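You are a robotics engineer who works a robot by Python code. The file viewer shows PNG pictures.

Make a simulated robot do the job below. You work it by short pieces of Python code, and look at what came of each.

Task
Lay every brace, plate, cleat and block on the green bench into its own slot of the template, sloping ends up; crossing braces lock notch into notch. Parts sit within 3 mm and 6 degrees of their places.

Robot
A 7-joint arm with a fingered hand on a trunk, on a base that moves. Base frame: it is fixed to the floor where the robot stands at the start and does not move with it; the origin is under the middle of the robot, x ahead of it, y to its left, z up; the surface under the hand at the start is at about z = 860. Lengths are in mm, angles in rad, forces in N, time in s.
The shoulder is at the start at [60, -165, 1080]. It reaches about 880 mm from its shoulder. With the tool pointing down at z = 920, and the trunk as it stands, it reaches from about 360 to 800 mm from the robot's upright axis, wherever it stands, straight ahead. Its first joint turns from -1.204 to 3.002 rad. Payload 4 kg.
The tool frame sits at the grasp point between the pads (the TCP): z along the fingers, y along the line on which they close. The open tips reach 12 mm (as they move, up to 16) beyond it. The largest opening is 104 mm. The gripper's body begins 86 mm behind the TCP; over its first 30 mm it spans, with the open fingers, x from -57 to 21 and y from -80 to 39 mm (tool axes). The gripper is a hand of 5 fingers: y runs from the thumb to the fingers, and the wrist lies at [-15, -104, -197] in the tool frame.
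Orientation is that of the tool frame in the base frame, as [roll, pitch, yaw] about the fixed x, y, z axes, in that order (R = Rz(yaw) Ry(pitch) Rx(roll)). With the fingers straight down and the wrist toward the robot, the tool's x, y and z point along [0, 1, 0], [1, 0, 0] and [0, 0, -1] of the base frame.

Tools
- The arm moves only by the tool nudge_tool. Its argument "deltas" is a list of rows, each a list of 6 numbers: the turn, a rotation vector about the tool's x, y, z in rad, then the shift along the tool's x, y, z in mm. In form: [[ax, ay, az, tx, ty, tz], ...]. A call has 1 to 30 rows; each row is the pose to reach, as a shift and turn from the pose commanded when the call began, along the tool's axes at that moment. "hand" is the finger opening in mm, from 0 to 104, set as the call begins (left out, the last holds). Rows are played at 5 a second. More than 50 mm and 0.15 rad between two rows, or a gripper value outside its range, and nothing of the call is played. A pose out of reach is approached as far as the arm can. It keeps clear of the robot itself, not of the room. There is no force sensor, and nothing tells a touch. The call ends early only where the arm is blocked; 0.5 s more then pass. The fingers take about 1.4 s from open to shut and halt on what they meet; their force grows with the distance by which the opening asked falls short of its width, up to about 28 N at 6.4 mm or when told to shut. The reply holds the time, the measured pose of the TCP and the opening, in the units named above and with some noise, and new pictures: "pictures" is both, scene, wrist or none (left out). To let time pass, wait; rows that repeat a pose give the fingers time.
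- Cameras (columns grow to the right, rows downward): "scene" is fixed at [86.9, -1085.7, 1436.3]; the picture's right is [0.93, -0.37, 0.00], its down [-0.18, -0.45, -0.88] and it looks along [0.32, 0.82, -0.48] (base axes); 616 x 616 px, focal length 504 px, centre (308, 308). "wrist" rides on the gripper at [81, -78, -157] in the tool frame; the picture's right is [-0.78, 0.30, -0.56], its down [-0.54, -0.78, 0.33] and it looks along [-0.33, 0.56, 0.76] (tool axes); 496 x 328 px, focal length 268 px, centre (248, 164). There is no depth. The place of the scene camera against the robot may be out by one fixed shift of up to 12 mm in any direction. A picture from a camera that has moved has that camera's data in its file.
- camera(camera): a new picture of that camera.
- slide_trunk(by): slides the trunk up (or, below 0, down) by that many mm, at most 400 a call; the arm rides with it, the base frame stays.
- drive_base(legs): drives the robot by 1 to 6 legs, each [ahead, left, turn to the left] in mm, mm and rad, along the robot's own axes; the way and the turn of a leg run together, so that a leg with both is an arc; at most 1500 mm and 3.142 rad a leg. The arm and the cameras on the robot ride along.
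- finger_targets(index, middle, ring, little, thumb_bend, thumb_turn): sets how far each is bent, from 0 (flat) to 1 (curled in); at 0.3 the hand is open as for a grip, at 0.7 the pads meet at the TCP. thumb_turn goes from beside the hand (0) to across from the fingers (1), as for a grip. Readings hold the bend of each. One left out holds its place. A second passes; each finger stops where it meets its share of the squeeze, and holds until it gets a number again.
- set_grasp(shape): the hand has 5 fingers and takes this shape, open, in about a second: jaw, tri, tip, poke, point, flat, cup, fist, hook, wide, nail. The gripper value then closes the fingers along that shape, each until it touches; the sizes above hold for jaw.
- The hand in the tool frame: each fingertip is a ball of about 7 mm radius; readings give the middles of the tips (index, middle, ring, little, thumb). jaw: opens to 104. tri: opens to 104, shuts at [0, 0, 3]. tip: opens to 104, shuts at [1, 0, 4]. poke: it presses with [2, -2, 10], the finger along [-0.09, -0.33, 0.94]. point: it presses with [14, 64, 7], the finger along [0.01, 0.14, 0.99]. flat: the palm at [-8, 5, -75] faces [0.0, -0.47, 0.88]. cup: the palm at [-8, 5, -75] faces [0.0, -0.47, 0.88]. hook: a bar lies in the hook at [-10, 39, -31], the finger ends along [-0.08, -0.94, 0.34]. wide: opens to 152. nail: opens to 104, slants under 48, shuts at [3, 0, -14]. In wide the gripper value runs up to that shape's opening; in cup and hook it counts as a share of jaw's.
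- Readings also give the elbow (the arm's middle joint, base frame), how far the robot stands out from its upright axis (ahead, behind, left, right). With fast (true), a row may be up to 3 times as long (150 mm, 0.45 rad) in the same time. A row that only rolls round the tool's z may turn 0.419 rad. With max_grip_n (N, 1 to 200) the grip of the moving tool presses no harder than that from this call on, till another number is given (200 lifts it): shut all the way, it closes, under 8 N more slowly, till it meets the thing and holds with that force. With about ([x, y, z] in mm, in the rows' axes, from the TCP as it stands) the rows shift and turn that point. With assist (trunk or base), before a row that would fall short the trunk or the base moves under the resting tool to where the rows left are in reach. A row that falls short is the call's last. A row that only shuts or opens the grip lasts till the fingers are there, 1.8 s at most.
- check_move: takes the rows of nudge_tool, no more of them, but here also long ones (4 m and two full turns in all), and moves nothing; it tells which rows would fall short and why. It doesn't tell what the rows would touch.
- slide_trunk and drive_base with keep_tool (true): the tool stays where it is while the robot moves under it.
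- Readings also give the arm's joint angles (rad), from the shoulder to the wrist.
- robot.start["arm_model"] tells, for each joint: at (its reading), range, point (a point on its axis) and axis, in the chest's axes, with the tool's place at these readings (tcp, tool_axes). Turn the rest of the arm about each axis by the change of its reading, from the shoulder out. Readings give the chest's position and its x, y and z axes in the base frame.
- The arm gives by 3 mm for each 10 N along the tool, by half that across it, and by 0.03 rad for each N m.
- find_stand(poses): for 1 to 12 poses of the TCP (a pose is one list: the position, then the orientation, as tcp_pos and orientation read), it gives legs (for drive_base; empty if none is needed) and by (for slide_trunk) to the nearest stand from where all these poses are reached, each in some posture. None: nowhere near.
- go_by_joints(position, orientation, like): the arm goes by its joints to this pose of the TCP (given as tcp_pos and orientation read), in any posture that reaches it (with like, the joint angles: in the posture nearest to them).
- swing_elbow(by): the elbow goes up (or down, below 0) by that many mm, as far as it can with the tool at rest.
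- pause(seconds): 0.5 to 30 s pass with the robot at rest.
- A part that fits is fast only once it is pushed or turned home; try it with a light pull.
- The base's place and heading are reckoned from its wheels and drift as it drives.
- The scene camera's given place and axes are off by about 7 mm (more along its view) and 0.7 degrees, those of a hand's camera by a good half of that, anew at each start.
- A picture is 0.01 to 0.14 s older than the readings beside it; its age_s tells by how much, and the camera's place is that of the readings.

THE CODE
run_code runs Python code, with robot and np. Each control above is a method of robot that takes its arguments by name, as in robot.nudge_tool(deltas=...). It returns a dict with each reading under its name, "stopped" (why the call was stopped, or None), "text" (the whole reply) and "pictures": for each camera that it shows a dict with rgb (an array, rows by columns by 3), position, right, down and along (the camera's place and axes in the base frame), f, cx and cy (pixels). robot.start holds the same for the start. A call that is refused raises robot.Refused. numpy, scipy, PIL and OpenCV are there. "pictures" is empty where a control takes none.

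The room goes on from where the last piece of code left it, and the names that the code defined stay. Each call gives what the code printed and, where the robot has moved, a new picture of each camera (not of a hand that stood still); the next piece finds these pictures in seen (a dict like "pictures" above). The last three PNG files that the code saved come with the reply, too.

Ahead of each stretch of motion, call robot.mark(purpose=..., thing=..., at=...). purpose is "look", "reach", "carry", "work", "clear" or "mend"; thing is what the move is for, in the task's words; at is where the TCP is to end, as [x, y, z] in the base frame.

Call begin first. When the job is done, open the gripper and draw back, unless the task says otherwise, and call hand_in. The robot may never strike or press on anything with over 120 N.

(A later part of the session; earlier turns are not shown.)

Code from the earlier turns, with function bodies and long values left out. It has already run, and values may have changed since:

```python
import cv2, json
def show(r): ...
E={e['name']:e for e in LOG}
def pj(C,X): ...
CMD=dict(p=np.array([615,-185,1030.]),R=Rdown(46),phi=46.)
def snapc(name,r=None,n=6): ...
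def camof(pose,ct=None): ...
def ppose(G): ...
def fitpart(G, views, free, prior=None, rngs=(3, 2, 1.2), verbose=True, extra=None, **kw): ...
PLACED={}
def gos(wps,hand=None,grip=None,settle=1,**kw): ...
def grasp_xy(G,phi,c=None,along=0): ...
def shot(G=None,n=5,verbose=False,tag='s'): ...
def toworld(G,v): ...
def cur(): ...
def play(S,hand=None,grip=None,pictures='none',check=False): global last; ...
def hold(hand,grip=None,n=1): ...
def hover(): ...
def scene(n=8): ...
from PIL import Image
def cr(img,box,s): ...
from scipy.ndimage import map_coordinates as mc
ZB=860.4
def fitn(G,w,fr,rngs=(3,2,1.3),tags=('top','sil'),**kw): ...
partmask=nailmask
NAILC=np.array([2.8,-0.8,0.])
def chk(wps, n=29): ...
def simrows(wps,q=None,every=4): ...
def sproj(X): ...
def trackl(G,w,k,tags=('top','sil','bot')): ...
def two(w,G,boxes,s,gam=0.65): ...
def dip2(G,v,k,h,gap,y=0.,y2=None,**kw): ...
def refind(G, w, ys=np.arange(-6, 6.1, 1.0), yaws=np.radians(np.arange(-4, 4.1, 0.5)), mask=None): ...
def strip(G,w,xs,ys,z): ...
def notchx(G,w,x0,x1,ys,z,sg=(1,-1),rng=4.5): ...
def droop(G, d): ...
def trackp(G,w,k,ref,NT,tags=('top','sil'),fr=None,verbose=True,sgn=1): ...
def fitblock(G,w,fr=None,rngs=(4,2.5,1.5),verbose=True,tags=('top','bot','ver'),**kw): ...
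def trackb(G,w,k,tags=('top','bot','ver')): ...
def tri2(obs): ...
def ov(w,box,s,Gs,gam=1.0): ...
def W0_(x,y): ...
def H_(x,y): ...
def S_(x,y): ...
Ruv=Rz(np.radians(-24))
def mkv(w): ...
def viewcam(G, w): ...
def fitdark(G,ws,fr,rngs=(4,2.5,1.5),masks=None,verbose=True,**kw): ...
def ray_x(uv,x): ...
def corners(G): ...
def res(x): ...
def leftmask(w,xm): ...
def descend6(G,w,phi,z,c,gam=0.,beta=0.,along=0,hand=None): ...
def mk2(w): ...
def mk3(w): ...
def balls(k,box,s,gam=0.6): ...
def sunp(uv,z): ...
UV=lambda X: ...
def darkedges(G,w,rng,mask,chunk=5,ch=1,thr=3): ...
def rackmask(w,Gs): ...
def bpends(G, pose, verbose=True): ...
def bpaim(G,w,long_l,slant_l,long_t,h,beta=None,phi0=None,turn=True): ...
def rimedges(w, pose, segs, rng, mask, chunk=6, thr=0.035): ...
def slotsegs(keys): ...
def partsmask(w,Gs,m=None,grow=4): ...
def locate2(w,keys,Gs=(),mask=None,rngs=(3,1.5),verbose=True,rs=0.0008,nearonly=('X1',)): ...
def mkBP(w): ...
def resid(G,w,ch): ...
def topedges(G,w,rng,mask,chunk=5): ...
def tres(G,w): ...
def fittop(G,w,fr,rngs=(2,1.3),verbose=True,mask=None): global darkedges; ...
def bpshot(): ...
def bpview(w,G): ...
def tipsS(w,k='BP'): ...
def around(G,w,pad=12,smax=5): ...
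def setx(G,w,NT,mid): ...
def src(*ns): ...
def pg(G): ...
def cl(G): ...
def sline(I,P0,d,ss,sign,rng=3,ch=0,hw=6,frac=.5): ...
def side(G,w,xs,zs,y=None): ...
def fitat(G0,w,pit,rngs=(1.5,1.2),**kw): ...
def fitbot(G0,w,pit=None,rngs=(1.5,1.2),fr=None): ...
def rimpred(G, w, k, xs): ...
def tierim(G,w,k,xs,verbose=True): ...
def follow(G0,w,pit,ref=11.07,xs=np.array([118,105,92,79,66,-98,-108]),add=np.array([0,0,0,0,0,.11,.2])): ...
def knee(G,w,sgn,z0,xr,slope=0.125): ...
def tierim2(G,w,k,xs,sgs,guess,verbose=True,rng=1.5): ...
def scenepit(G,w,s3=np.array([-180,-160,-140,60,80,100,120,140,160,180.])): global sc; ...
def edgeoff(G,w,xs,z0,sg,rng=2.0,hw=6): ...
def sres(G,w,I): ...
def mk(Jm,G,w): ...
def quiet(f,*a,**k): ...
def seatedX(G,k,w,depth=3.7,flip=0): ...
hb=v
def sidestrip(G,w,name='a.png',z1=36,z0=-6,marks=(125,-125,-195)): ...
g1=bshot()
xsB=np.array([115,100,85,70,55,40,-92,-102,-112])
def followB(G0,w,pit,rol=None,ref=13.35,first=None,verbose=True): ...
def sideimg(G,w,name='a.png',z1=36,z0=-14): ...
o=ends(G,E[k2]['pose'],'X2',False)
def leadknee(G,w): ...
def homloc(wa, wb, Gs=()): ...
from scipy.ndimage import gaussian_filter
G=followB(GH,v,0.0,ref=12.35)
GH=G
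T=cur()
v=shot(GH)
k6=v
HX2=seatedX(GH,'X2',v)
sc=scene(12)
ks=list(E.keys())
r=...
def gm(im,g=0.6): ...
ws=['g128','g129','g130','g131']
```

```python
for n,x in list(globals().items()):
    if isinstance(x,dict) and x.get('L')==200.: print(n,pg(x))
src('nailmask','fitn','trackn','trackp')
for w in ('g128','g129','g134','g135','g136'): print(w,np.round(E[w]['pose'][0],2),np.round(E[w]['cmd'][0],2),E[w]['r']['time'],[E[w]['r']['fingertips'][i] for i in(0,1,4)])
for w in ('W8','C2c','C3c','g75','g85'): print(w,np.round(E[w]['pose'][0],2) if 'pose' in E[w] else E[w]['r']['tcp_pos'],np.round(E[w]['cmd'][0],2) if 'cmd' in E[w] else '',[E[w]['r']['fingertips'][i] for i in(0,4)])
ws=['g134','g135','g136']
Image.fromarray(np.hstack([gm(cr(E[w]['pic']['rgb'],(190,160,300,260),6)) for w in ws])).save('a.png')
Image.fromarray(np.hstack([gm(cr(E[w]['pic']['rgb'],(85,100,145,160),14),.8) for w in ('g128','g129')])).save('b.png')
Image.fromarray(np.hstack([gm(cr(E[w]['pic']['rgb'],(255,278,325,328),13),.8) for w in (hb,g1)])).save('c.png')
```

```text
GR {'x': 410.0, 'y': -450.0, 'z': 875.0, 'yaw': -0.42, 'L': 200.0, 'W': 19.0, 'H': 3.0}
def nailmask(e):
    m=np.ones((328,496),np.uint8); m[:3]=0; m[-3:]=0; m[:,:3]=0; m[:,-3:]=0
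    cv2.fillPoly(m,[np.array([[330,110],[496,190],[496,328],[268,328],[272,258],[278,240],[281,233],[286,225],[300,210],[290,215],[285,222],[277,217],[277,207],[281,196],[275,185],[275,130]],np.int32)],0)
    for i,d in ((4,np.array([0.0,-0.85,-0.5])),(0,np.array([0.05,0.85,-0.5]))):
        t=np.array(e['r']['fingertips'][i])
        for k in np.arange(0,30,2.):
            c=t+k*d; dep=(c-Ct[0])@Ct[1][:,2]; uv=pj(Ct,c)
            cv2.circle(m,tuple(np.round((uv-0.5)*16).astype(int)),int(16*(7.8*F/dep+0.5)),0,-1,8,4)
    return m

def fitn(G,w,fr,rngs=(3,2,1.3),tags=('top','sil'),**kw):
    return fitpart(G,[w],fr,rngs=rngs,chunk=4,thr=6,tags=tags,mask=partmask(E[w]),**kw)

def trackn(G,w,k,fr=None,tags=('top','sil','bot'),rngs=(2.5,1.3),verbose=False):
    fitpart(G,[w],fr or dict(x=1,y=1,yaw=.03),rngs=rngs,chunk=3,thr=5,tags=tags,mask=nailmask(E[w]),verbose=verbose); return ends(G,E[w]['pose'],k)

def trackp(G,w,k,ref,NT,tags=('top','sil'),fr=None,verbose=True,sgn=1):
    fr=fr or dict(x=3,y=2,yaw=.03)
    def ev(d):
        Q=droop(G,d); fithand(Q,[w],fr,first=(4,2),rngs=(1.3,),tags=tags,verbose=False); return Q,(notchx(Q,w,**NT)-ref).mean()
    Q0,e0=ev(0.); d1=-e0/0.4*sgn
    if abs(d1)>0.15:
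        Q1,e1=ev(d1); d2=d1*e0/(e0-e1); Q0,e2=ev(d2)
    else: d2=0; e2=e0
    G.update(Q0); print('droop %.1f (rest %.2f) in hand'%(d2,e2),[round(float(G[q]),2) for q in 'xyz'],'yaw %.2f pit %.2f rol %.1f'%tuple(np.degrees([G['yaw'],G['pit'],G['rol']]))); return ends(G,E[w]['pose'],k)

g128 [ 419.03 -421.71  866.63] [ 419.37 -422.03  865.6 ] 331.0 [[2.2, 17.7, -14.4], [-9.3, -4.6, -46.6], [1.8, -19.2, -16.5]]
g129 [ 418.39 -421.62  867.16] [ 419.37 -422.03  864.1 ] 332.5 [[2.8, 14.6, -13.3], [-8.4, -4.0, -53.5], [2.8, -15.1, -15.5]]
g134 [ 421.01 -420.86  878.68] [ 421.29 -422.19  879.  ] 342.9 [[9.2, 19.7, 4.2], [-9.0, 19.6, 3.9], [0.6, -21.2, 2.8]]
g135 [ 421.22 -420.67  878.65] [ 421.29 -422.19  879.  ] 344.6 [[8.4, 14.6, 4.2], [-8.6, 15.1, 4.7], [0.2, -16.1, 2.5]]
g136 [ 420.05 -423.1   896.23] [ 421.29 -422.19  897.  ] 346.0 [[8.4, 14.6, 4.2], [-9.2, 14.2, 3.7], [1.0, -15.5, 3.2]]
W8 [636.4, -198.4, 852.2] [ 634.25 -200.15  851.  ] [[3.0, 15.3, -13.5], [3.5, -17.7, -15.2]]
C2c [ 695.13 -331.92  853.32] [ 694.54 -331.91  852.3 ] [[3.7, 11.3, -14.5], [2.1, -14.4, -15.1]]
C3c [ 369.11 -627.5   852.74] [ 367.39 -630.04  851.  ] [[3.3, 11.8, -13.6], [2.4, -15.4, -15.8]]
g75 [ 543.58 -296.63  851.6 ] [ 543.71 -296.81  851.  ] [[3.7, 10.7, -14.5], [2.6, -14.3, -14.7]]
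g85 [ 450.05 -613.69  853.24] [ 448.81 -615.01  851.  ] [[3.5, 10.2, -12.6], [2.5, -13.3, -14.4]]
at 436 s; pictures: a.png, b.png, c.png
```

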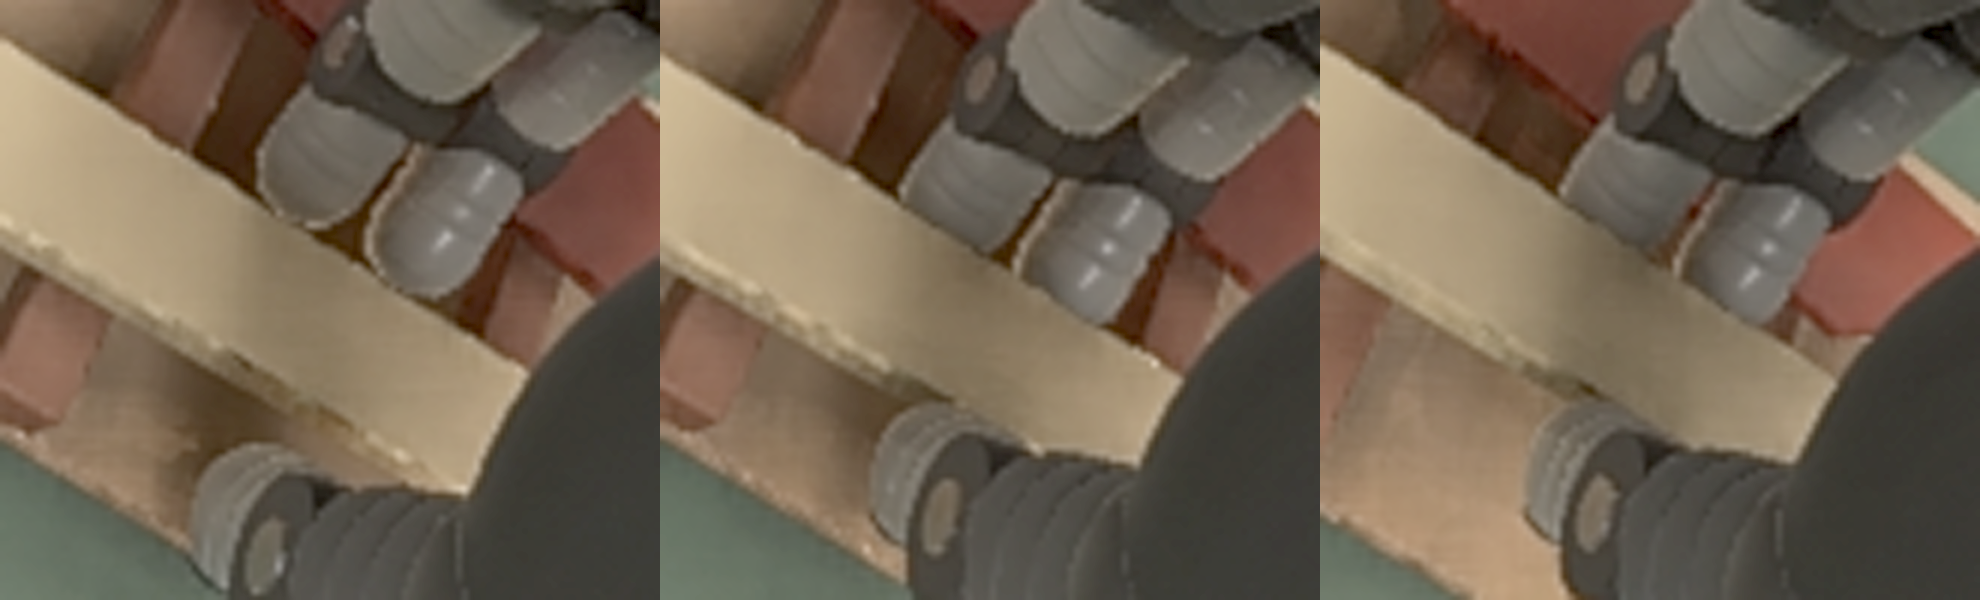

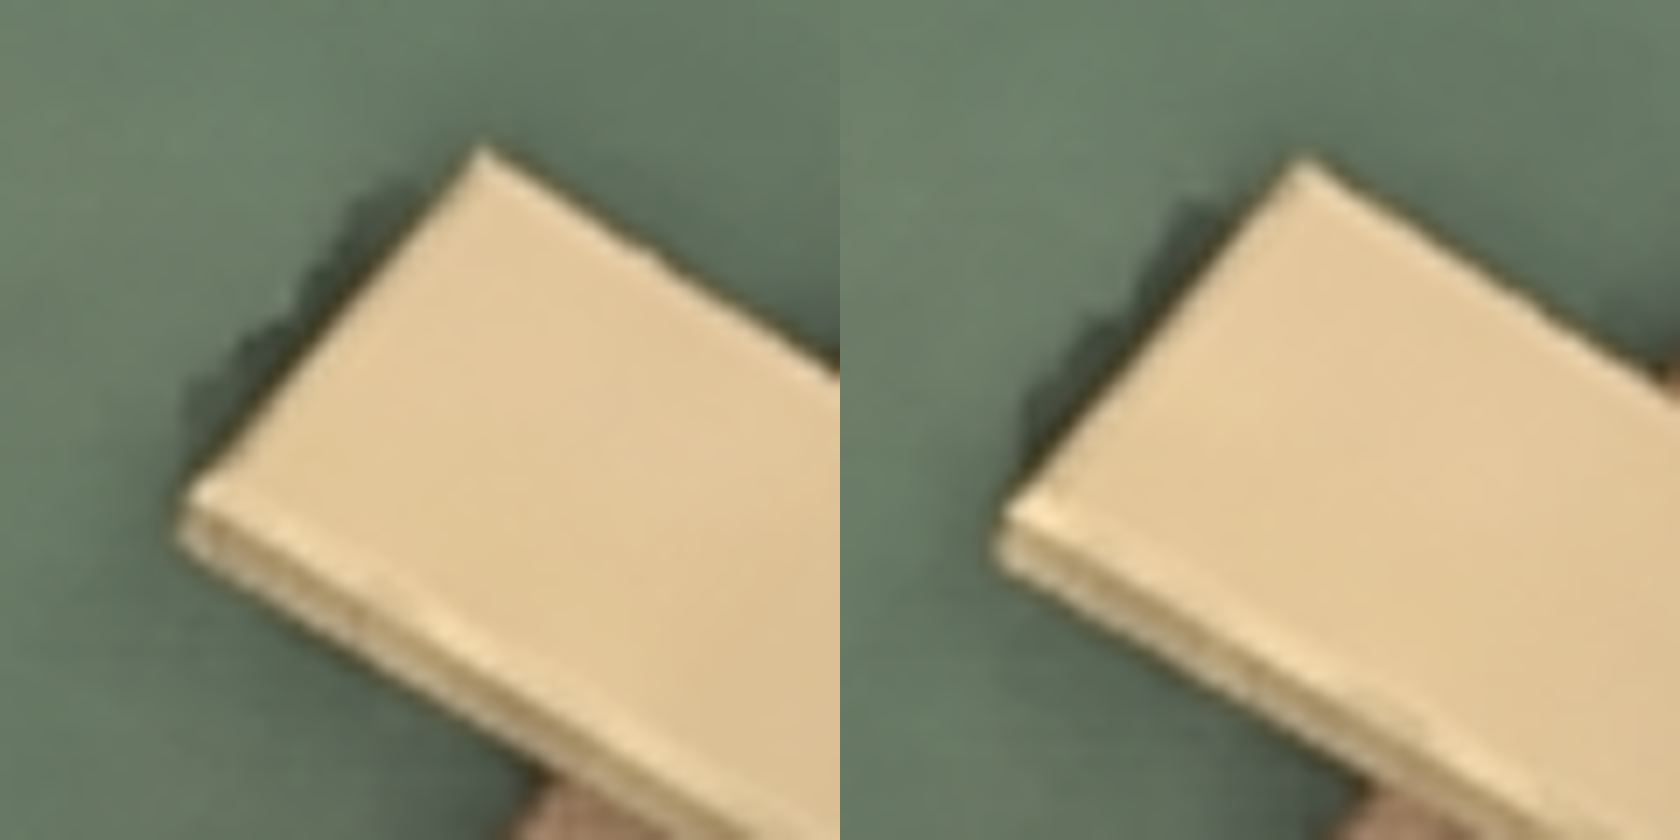

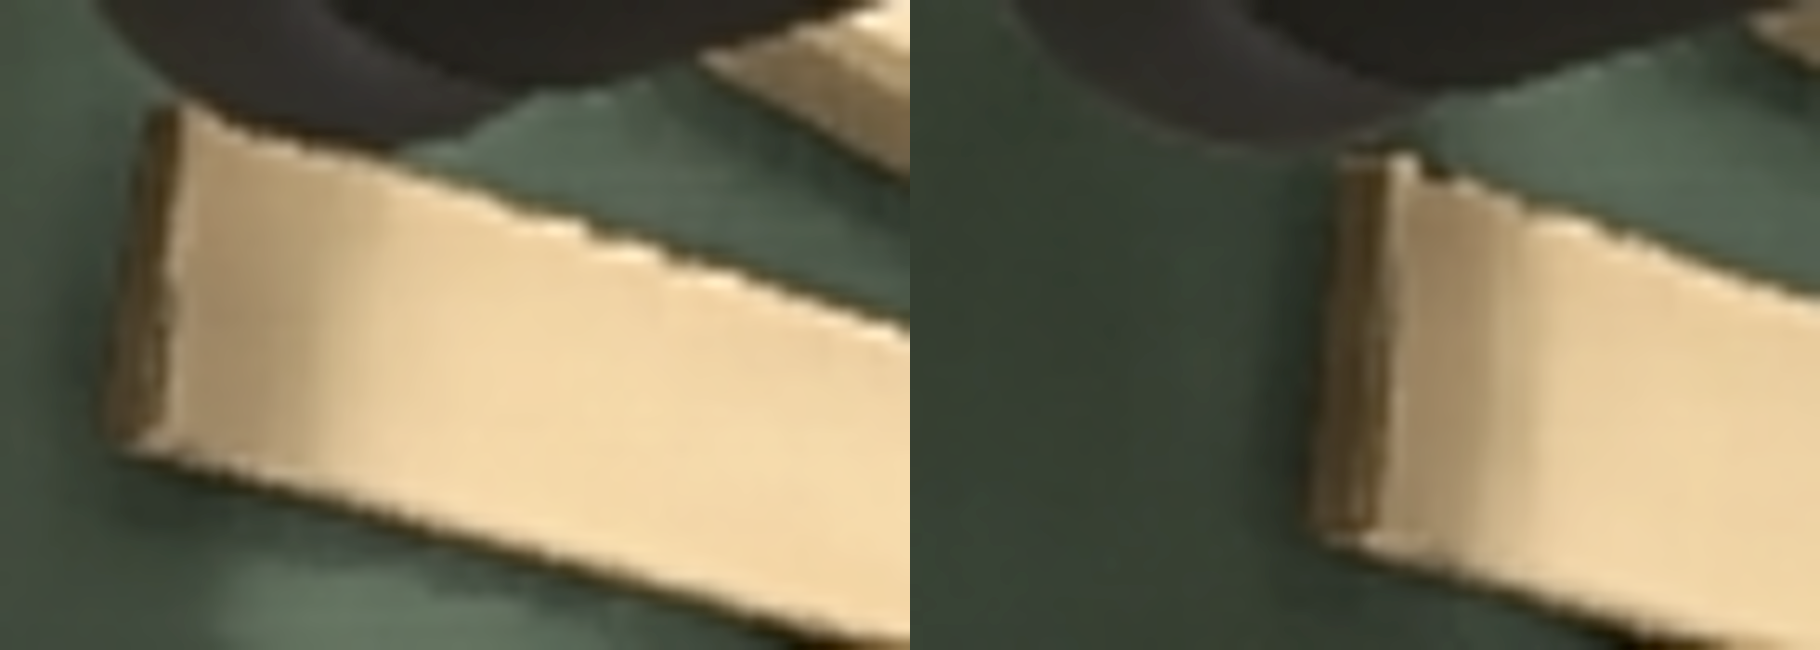

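```python
sc=scene(10); box=(285,360,405,425); s=14; im=cr(np.clip(sc['rgb'],0,255).astype(np.uint8),box,s).copy(); print(Ruv)
GP=dict(x=441.,y=-374.,z=ZB,yaw=np.radians(159.),L=200.,W=19.,H=5.)
def corners(G,h):
    p,R=ppose(G); return np.array([p+R@[sx*G['L']/2,sy*G['W']/2,h] for sx,sy in((1,1),(1,-1),(-1,-1),(-1,1))])
for u in sproj(corners(GP,5)): cv2.circle(im,(int((u[0]-box[0])*s),int((u[1]-box[1])*s)),3,(255,0,0),-1)
Image.fromarray(im).save('a.png')
c0=cur(); W=[(c0[0],c0[1]-2,940,c0[3]),(600,-70,942,45),(445,-368,935,69),(441,-374,895,69)]; chk(W); q=simrows(W)
```

```text
[[ 0.91354546  0.40673664  0.        ]
 [-0.40673664  0.91354546  0.        ]
 [ 0.          0.          1.        ]]
every row is in reach 
[549. 213. 922.  26.] [ 1.12  0.56 -1.48  2.07  0.56 -1.44  1.29] [ 497. -163. 1115.] 
[565. 123. 941.  32.] [ 1.14  0.89 -1.45  2.21  0.66 -1.22  1.09] [ 459. -264. 1149.] 
[582.  27. 941.  39.] [ 1.14  1.22 -1.45  2.21  0.86 -0.91  0.75] [ 392. -343. 1189.] 
[593. -69. 942.  45.] [ 1.16  1.48 -1.49  2.11  1.25 -0.67  0.19] [ 324. -385. 1224.] 
[ 554. -158.  940.   52.] [ 1.13  1.73 -1.53  2.07  1.75 -0.59 -0.5 ] [ 249. -406. 1258.] 
[ 509. -245.  938.   59.] [ 1.2   1.91 -1.66  1.96  2.17 -0.71 -1.14] [ 188. -409. 1277.] 
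[ 464. -332.  936.   66.] [ 1.28  2.02 -1.76  1.77  2.35 -0.97 -1.57] [ 150. -406. 1277.] 
[ 441. -374.  895.   69.] [ 1.34  1.99 -1.93  1.61  2.43 -1.02 -1.82] [ 156. -408. 1265.]
at 436 s; pictures: scene, wrist, a.png
```

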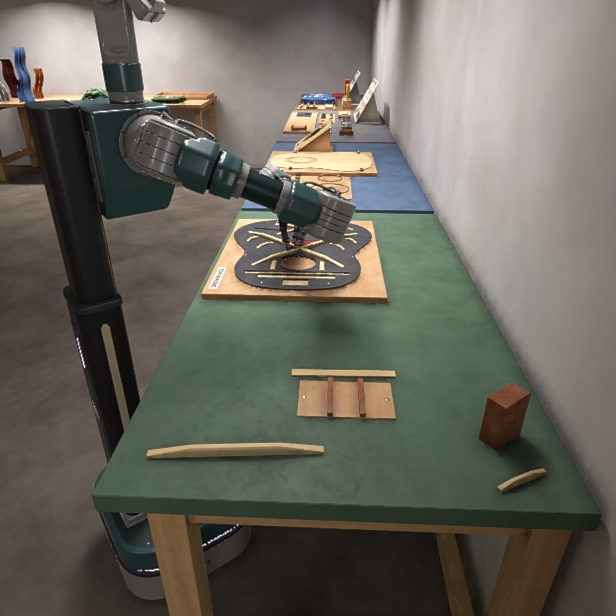

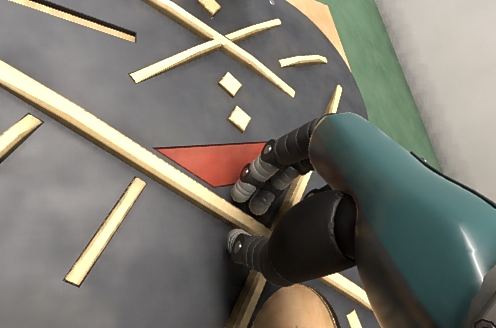

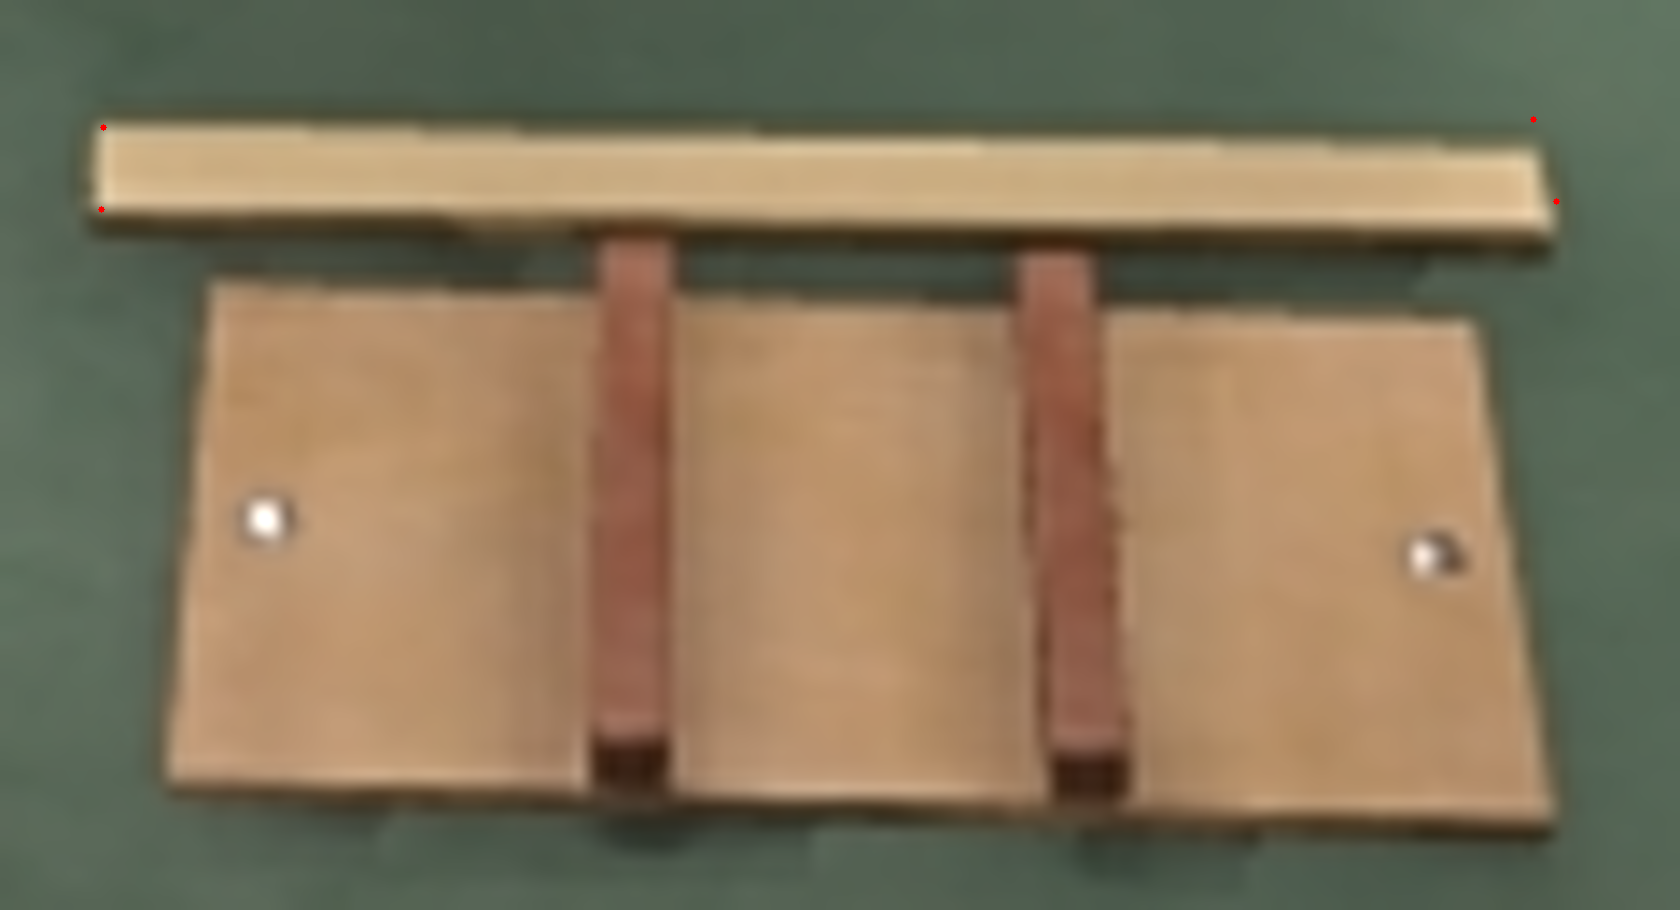

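```python
px=lambda x,y:(box[0]+x/14,box[1]+y/14)
C4=np.array([sunp(px(*q),ZB+5) for q in((97,123),(97,210),(1555,232),(1538,150))]); c=C4.mean(0); d=(C4[0]+C4[1]-C4[2]-C4[3])/2; print(c,np.linalg.norm(d),np.degrees(np.arctan2(d[1],d[0])))
RB=np.array([sunp(px(*q),ZB+3) for q in((212,285),(1475,320))]); uv=lambda P:(Ruv.T@(np.array(P)-[410,-450,0]))[:2]; print([np.round(uv(q),1) for q in RB],uv(c),[np.round(uv(q),1) for q in C4])
GP.update(x=c[0],y=c[1],yaw=float(np.arctan2(d[1],d[0]))); ph=np.degrees(GP['yaw'])-90; gx,gy=grasp_xy(GP,ph,NAILC)
W=[(c0[0],c0[1]-2,938,c0[3]),(595,-70,940,45),(gx+4,gy+6,925,ph-.5),(gx,gy,886,ph)]; assert chk(W)
robot.mark(purpose='reach',thing='plate',at=[float(gx),float(gy),852.])
r=gos(W,hand=40,blend=60,vmax=46,acc=12,vstart=8,settle=1)
r=robot.set_grasp(shape='nail'); last=r; show(r); print(r['fingertips'])
v=hover(); hp=v
G=cl(GP); fitn(G,v,dict(x=4,y=4,yaw=.03),rngs=(6,4,2,1.3),tags=('top','sil','bot')); Image.fromarray(around(G,v,pad=40)).save('a.png')
```

```text
[ 439.00893931 -376.80215916  865.4       ] 199.9836376191947 156.8358745260858
[array([-86. ,  53.5]), array([84.4, 53.1])] [-3.27125933 78.6685536 ] [array([-104. ,   87.3]), array([-102.5,   67.1]), array([96.9, 70.7]), array([96.6, 89.6])]
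every row is in reach 
t 440.8 tcp [ 443.1 -375.7  886.2] phi 67.05 z-ax [-0.001 -0.    -1.   ] open 39.9 stopped None
  q [1.37, 1.991, -1.967, 1.621, 2.41, -0.974, -1.773] elbow [152.5, -412.1, 1261.6] chest [95.0, 67.2, 1244.9]
t 441.7 tcp [ 443.  -375.7  886.3] phi 66.93 z-ax [-0.001 -0.    -1.   ] open 94.5 stopped None
  q [1.37, 1.991, -1.967, 1.623, 2.41, -0.974, -1.773] elbow [152.5, -412.1, 1261.6] chest [94.9, 67.2, 1244.9]
[[0.6, 54.0, 3.5], [-9.6, -3.7, -43.0], [-24.6, -6.4, -55.7], [-35.6, -8.2, -62.4], [-0.1, -58.4, 2.0]]
offset [1.6 1.3 0.9]
n 139 med 0.11 out 5 | x 439.53(0.04) y -375.62(0.03) yaw 157.28(0.03)deg
at 442 s; pictures: scene, wrist, a.png
```

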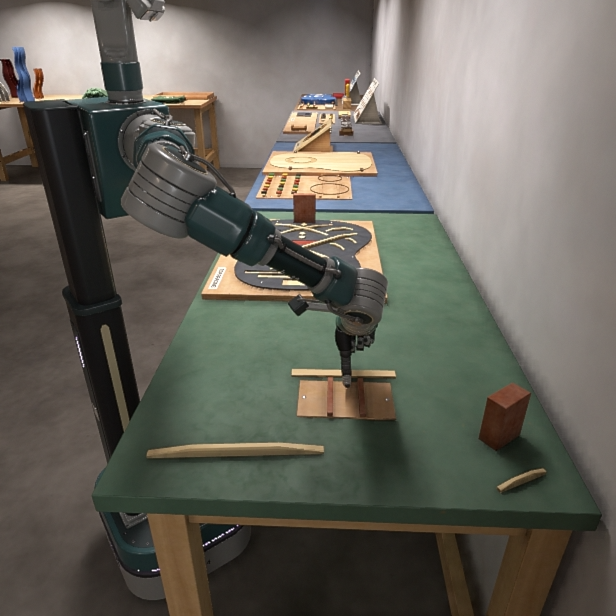

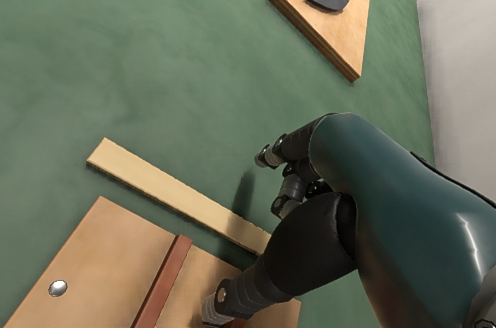

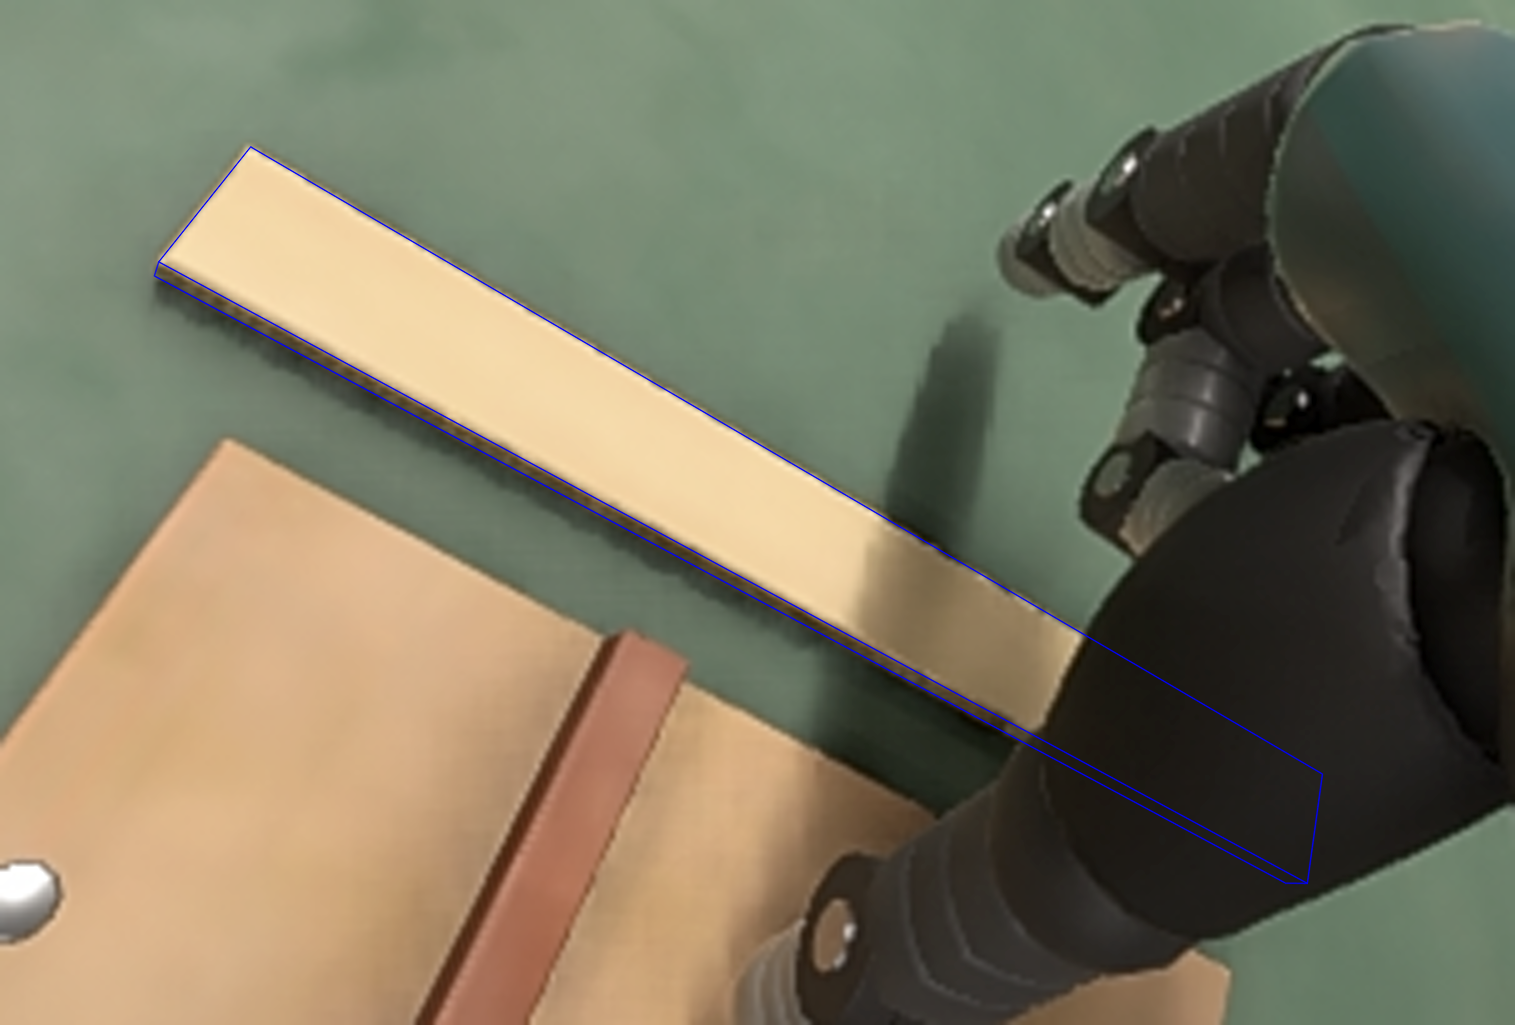

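```python
GP=cl(G)
def topview(G,w,xs,ys,z):
    Gw=toworld(G,w) if G.get('hand') else G; C=camof(E[w]['pose']); p,R=ppose(Gw); X,Y=np.meshgrid(xs,ys); sg=np.sign(R[:,0]@E[w]['pose'][1][:,0])
    P=p+np.stack([sg*X,sg*Y,np.full_like(X,z)],-1)@R.T; uv=pj(C,P.reshape(-1,3)).reshape(X.shape+(2,))-0.5
    return np.stack([mc(E[w]['pic']['rgb'][...,c].astype(float),[uv[...,1],uv[...,0]],order=3,mode='nearest') for c in range(3)],-1)
rows=[]; snapc('hpx',n=20); E['hpx']['pose']=E[hp]['pose']
for w in ('h127','g128','h133','hpx'):
    if w=='hpx': G=GP
    else:
        tp,tR=E[w]['pose']; q=tp+tR@[2.8 if w!='h133' else 0,-0.8,0]; G=dict(x=q[0],y=q[1],z=873.4,yaw=float(np.arctan2(tR[1,0],tR[0,0])),L=200.,W=19.,H=5.)
        fitpart(G,[w],dict(x=4,y=4,yaw=.03),rngs=(7,4,2),chunk=4,thr=6,tags=('top','sil'),mask=partmask(E[w]),verbose=False); fitpart(G,[w],dict(x=4,y=4,z=3,yaw=.03),rngs=(2,1.3),chunk=4,thr=6,tags=('top','sil'),mask=partmask(E[w]))
    A=topview(G,w,np.arange(104,-45,-1/12.),np.arange(-13,17,1/12.),5); Lm=A.mean(2); hpf=Lm/np.maximum(gaussian_filter(Lm,(30,60)),1)
    core=Lm[48:240]; cc=core/np.maximum(gaussian_filter(core,(25,50),mode='nearest'),1); B=np.clip(128+(cc-1)*4000,0,255)
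    rows.append(np.clip(A*230/np.percentile(A[...,0],90),0,255).astype(np.uint8)); rows.append(np.repeat(B[...,None],3,2).astype(np.uint8))
Image.fromarray(np.vstack(rows[:4])).save('a.png'); Image.fromarray(np.vstack(rows[4:])).save('b.png')
```

```text
n 96 med 0.09 out 2 | x 420.87(0.05) y -423.03(0.18) z 872.31(0.34) yaw -23.81(0.03)deg
n 88 med 0.07 out 1 | x 421.23(0.05) y -423.21(0.17) z 872.35(0.29) yaw -23.85(0.04)deg
n 88 med 0.06 out 0 | x 419.66(0.05) y -422.69(0.20) z 871.07(0.39) yaw -21.03(0.03)deg
at 442 s; pictures: a.png, b.png
```

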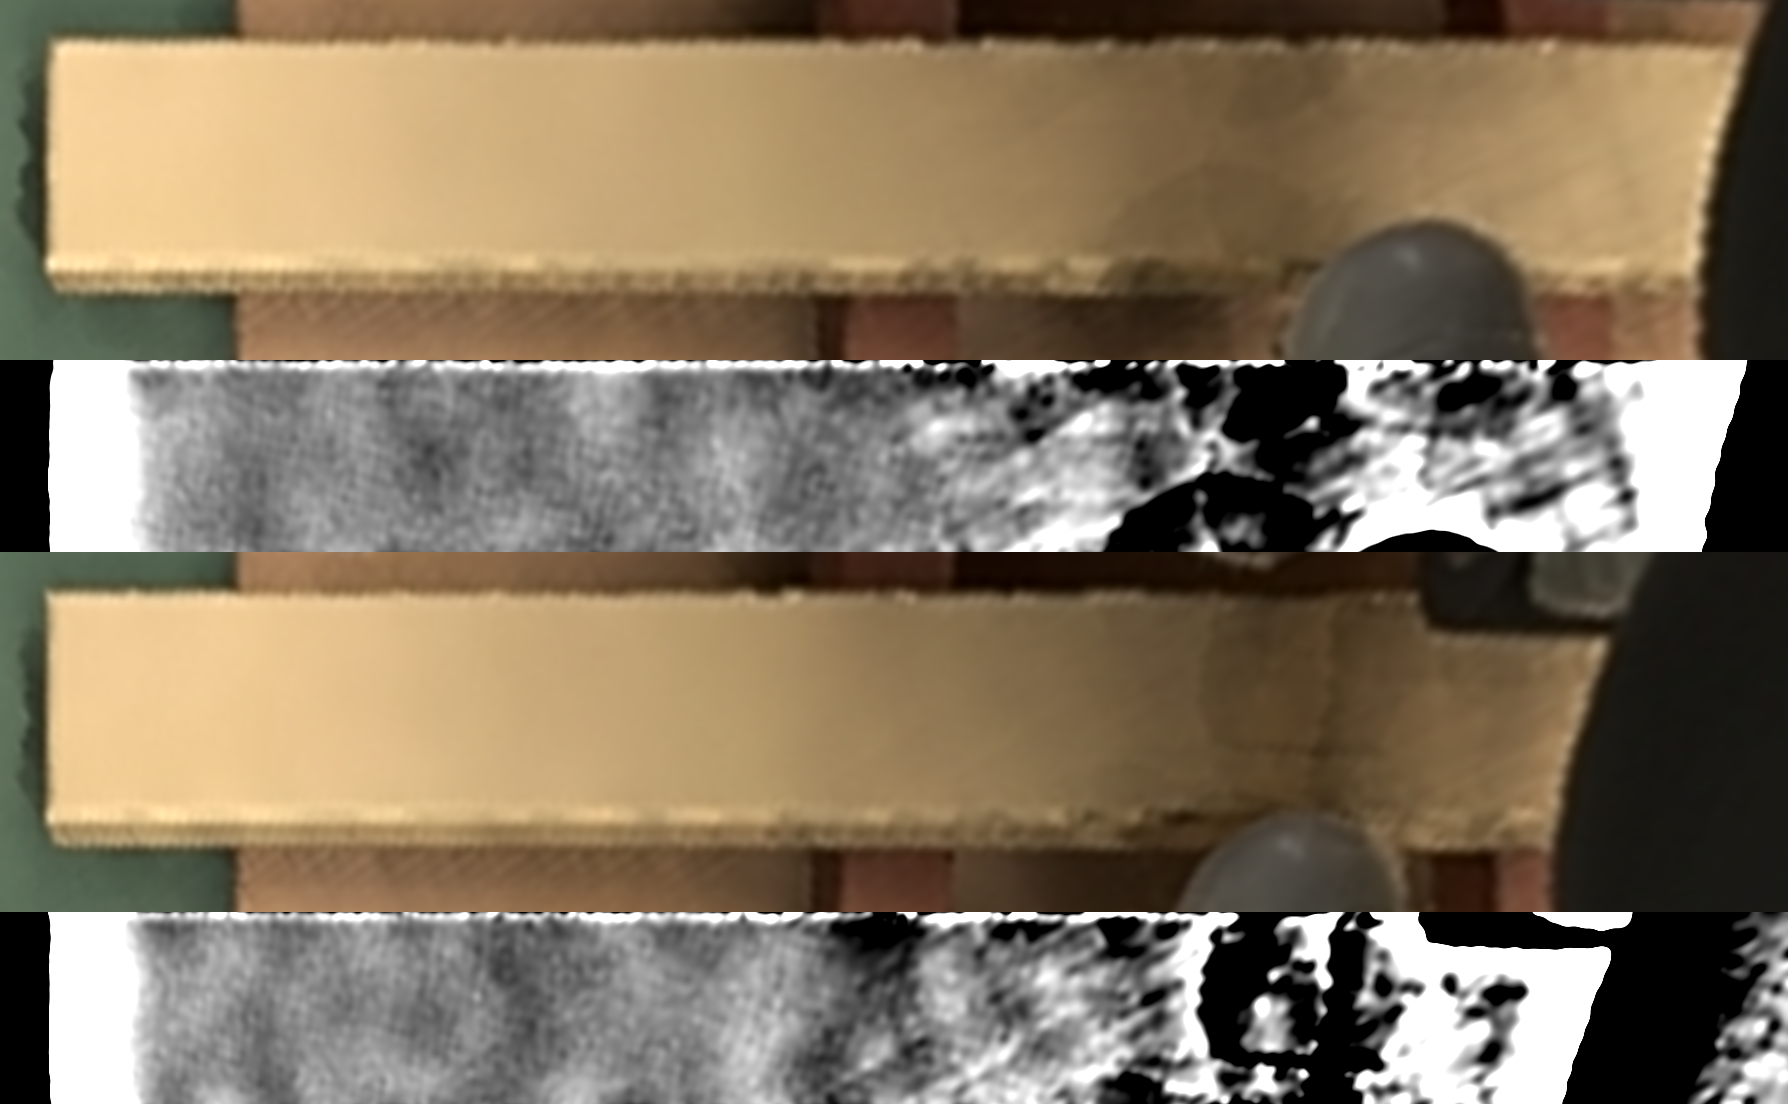

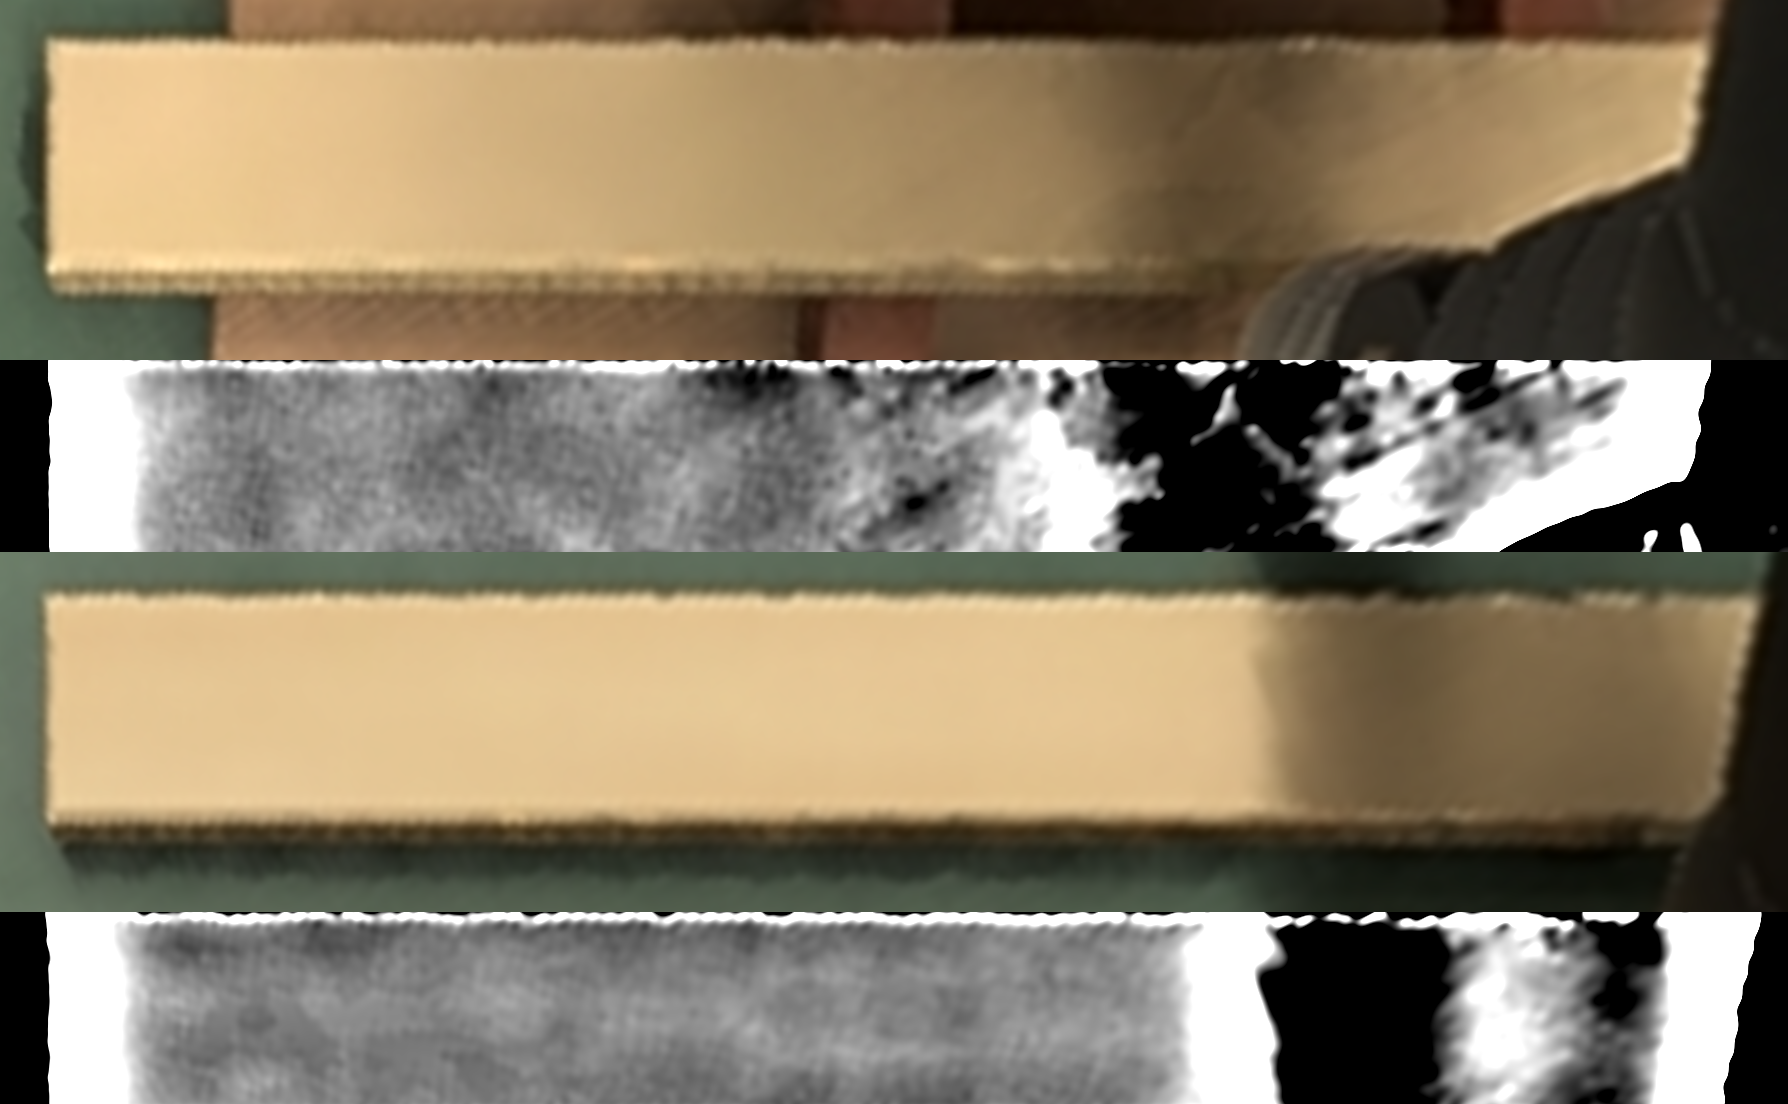

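```python
def prof(G,w,x0,x1):
    Gw=G; C=camof(E[w]['pose']); p,R=ppose(Gw); a=R[:,0]*np.sign(R[:,0]@Ruv[:,0]); b=R[:,1]*np.sign(R[:,1]@Ruv[:,1]); ys=np.arange(-7,7.01,.5); X,Y=np.meshgrid(np.arange(x0,x1,.5),ys)
    P=p+X[...,None]*a+Y[...,None]*b+R[:,2]*5; uv=pj(C,P.reshape(-1,3)).reshape(X.shape+(2,))-0.5; I=E[w]['pic']['rgb'].astype(float).mean(2)
    A=mc(I,[uv[...,1],uv[...,0]],order=1); A=A/A.mean(0); q=A.mean(1); return (q-np.polyval(np.polyfit(ys,q,1),ys))*1000
np.set_printoptions(linewidth=220)
acc=[]
for w in ('h127','g128','g129','h133','g134','g135'):
    tp,tR=E[w]['pose']; q=tp+tR@[2.8 if w in('h127','g128','g129') else 0,-0.8,0]; G=dict(x=q[0],y=q[1],z=872.3,yaw=float(np.arctan2(tR[1,0],tR[0,0])),L=200.,W=19.,H=5.)
    fitpart(G,[w],dict(x=4,y=4,yaw=.03),rngs=(7,4,2,1.3),chunk=4,thr=6,tags=('top','sil'),mask=partmask(E[w]),verbose=False)
    q=prof(G,w,35,96); acc.append(q); print(w,np.round(q).astype(int))
print('before +u',np.round(np.mean(acc,0),1))
for r_ in((-96,-65),(-65,-35),(-35,-5)): print('now',r_,np.round(prof(GP,'hpx',*r_),1))
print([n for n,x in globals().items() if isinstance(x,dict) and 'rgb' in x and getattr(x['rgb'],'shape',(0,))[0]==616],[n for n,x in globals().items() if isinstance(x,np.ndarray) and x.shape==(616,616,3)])
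G0=dict(x=421.2,y=-423.2,z=872.3,yaw=np.radians(-23.85),L=200.,W=19.,H=5.)
for w in E:
    if 'pose' in E[w] and E[w]['r']['time']<330:
        C=camof(E[w]['pose']); P=corners(G0,5); d=(P-C[0])@C[1][:,2]
        if d.min()>50:
            uv=pj(C,P); ins=(uv[:,0]>0)&(uv[:,0]<496)&(uv[:,1]>0)&(uv[:,1]<328)
            if ins.sum()>=2 and d.min()<330: print(w,int(d.min()),np.round(uv[[0,2]]).astype(int).tolist(),end=' | ')
```

```text
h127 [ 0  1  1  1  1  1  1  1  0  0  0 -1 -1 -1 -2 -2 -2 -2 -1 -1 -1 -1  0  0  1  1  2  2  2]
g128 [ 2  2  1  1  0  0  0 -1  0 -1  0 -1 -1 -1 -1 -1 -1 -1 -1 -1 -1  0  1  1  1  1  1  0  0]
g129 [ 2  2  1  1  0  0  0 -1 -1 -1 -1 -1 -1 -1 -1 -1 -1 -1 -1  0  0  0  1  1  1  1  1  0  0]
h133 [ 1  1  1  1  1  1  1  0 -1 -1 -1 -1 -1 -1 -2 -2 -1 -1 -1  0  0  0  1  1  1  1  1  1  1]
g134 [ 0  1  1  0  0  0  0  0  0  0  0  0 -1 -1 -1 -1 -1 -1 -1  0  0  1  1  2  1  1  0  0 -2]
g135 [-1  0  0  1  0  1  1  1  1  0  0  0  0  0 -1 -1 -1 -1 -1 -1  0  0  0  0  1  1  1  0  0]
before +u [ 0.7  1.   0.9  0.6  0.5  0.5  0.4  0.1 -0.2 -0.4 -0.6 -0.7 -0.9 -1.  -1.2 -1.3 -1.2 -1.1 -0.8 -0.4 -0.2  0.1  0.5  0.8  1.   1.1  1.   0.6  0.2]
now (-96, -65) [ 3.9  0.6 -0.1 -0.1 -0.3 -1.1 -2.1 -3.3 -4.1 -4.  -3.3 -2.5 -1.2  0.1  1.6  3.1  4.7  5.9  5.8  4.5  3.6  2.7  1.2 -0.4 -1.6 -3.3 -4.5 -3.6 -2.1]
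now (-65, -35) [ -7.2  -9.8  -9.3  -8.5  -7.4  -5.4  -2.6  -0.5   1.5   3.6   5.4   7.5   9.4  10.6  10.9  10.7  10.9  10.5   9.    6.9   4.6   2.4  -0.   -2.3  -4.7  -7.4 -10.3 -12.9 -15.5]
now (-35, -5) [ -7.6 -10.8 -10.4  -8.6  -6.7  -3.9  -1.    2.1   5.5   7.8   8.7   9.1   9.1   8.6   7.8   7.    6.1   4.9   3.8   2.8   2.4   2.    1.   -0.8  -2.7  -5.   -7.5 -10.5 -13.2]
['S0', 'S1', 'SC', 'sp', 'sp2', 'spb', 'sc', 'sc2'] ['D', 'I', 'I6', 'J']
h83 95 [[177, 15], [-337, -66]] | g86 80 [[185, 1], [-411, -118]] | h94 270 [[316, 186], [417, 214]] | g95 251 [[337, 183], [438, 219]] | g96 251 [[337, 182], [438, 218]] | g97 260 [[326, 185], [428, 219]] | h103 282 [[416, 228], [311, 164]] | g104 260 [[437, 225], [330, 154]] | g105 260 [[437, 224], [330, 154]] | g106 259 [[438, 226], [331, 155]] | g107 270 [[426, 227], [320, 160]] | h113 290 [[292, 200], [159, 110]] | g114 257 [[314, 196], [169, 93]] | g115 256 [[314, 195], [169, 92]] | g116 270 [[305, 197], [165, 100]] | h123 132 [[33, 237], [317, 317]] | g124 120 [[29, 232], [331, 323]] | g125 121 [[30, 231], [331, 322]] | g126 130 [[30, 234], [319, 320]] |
at 442 s; pictures: none, as the robot has not moved
```

```python
rows=[]; Gs={}
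for w in ('h123','g124','g125','g126'):
    G=dict(G0); fitpart(G,[w],dict(x=4,y=4,yaw=.03),rngs=(8,5,2,1.3),chunk=4,thr=6,tags=('top','sil'),mask=partmask(E[w])); Gs[w]=G
Image.fromarray(ov('g124',(0,150,400,328),4,[Gs['g124']],0.9)).save('a.png')
def tex(G,w,x0=-104,x1=104):
    C=camof(E[w]['pose']); p,R=ppose(G); a=R[:,0]*np.sign(R[:,0]@Ruv[:,0]); b=R[:,1]*np.sign(R[:,1]@Ruv[:,1]); X,Y=np.meshgrid(np.arange(x0,x1,1/9.),np.arange(8,-8,-1/9.))
    P=p+X[...,None]*a+Y[...,None]*b+R[:,2]*5; uv=pj(C,P.reshape(-1,3)).reshape(X.shape+(2,))-0.5; A=mc(E[w]['pic']['rgb'].astype(float).mean(2),[uv[...,1],uv[...,0]],order=1)+1e-3
    return A/A[10:-10].mean(0)
for w in Gs:
    for r_ in((-96,-65),(-65,-35),(-35,-5)): print(w,r_,np.round(prof(Gs[w],w,*r_)).astype(int))
T_=[tex(Gs[w],w) for w in Gs]; T_.append(np.mean(T_,0)); T_+= [tex(GP,'hpx'),tex(GP,hp)]
Image.fromarray(np.vstack([np.vstack([np.clip(128+(gaussian_filter(t,3)-1)*5000,0,255),np.zeros((8,t.shape[1]))]) for t in T_]).astype(np.uint8)).save('b.png')
```

```text
n 107 med 0.12 out 0 | x 421.23(0.03) y -422.29(0.02) yaw -23.97(0.02)deg
n 107 med 0.15 out 5 | x 420.60(0.03) y -421.75(0.02) yaw -24.02(0.02)deg
n 110 med 0.15 out 2 | x 420.99(0.03) y -421.75(0.02) yaw -24.03(0.02)deg
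n 119 med 0.14 out 2 | x 421.30(0.03) y -421.20(0.02) yaw -24.03(0.02)deg
h123 (-96, -65) [-345 -265 -184 -103  -24   55  134  215  298  329  273  187  116   56    7  -34  -39  -67  -89 -105 -116 -123 -104 -103  -99  -91   -8   74  157]
h123 (-65, -35) [ -39  -35  -30  -25  -19  -13   -7   -2    3    7   12   16   20   23   26   28   30   31   32   33   34   35   35   35   36   37  -37 -108 -159]
h123 (-35, -5) [ -8  -8  -8  -7  -4  -1   3   6   7   7   5   4   4   3   3   2   3   3   2   1  -1   0   3   4   2  -1  -5  -8 -13]
g124 (-96, -65) [-9223372036854775808 -9223372036854775808 -9223372036854775808 -9223372036854775808 -9223372036854775808 -9223372036854775808 -9223372036854775808 -9223372036854775808 -9223372036854775808 -9223372036854775808
 -9223372036854775808 -9223372036854775808 -9223372036854775808 -9223372036854775808 -9223372036854775808 -9223372036854775808 -9223372036854775808 -9223372036854775808 -9223372036854775808 -9223372036854775808
 -9223372036854775808 -9223372036854775808 -9223372036854775808 -9223372036854775808 -9223372036854775808 -9223372036854775808 -9223372036854775808 -9223372036854775808 -9223372036854775808]
g124 (-65, -35) [-230 -200 -169 -137 -104  -72  -40   -7   26   58   90  123  153  183  213  243  273  271  217  141   71   30  -31  -87 -120 -170 -198 -242 -283]
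g124 (-35, -5) [-10 -12 -12  -9  -6  -4   1   6   8   8   8   9  10  11  10   8   7   5   3  -1  -3  -3   0   1   0  -3  -6  -9 -16]
g125 (-96, -65) [2265 1467  669  183  -31 -268 -440 -501 -591 -604 -649 -678 -653 -657 -651 -604 -582 -553 -439 -299 -159  -19  122  262  402  542  682  823  963]
g125 (-65, -35) [-211 -184 -156 -128  -99  -69  -40  -11   18   48   77  106  135  162  188  215  242  266  235  158  109   41  -22  -61 -116 -169 -199 -246 -290]
g125 (-35, -5) [-15 -15 -12  -8  -4  -1   3   5   5   4   7  10  10  10   9   9   9   7   6   5   3   1   0  -2  -3  -5  -9 -12 -18]
g126 (-96, -65) [ 330  447  566  683  332  170  -21 -166 -219 -303 -365 -369 -402 -423 -402 -405 -400 -361 -344 -297 -270 -148  -27   95  217  338  460  582  703]
g126 (-65, -35) [-138 -121 -104  -86  -68  -49  -32  -14    4   22   40   57   75   90  107  123  138  152  165  178  192  113   60  -10  -77 -121 -181 -238 -275]
g126 (-35, -5) [-14 -12  -9  -7  -4  -1   2   5   6   6   6   7   7   7   6   7   7   7   5   3   2   1   0  -1  -2  -5  -7  -9 -14]
at 442 s; pictures: a.png, b.png
```

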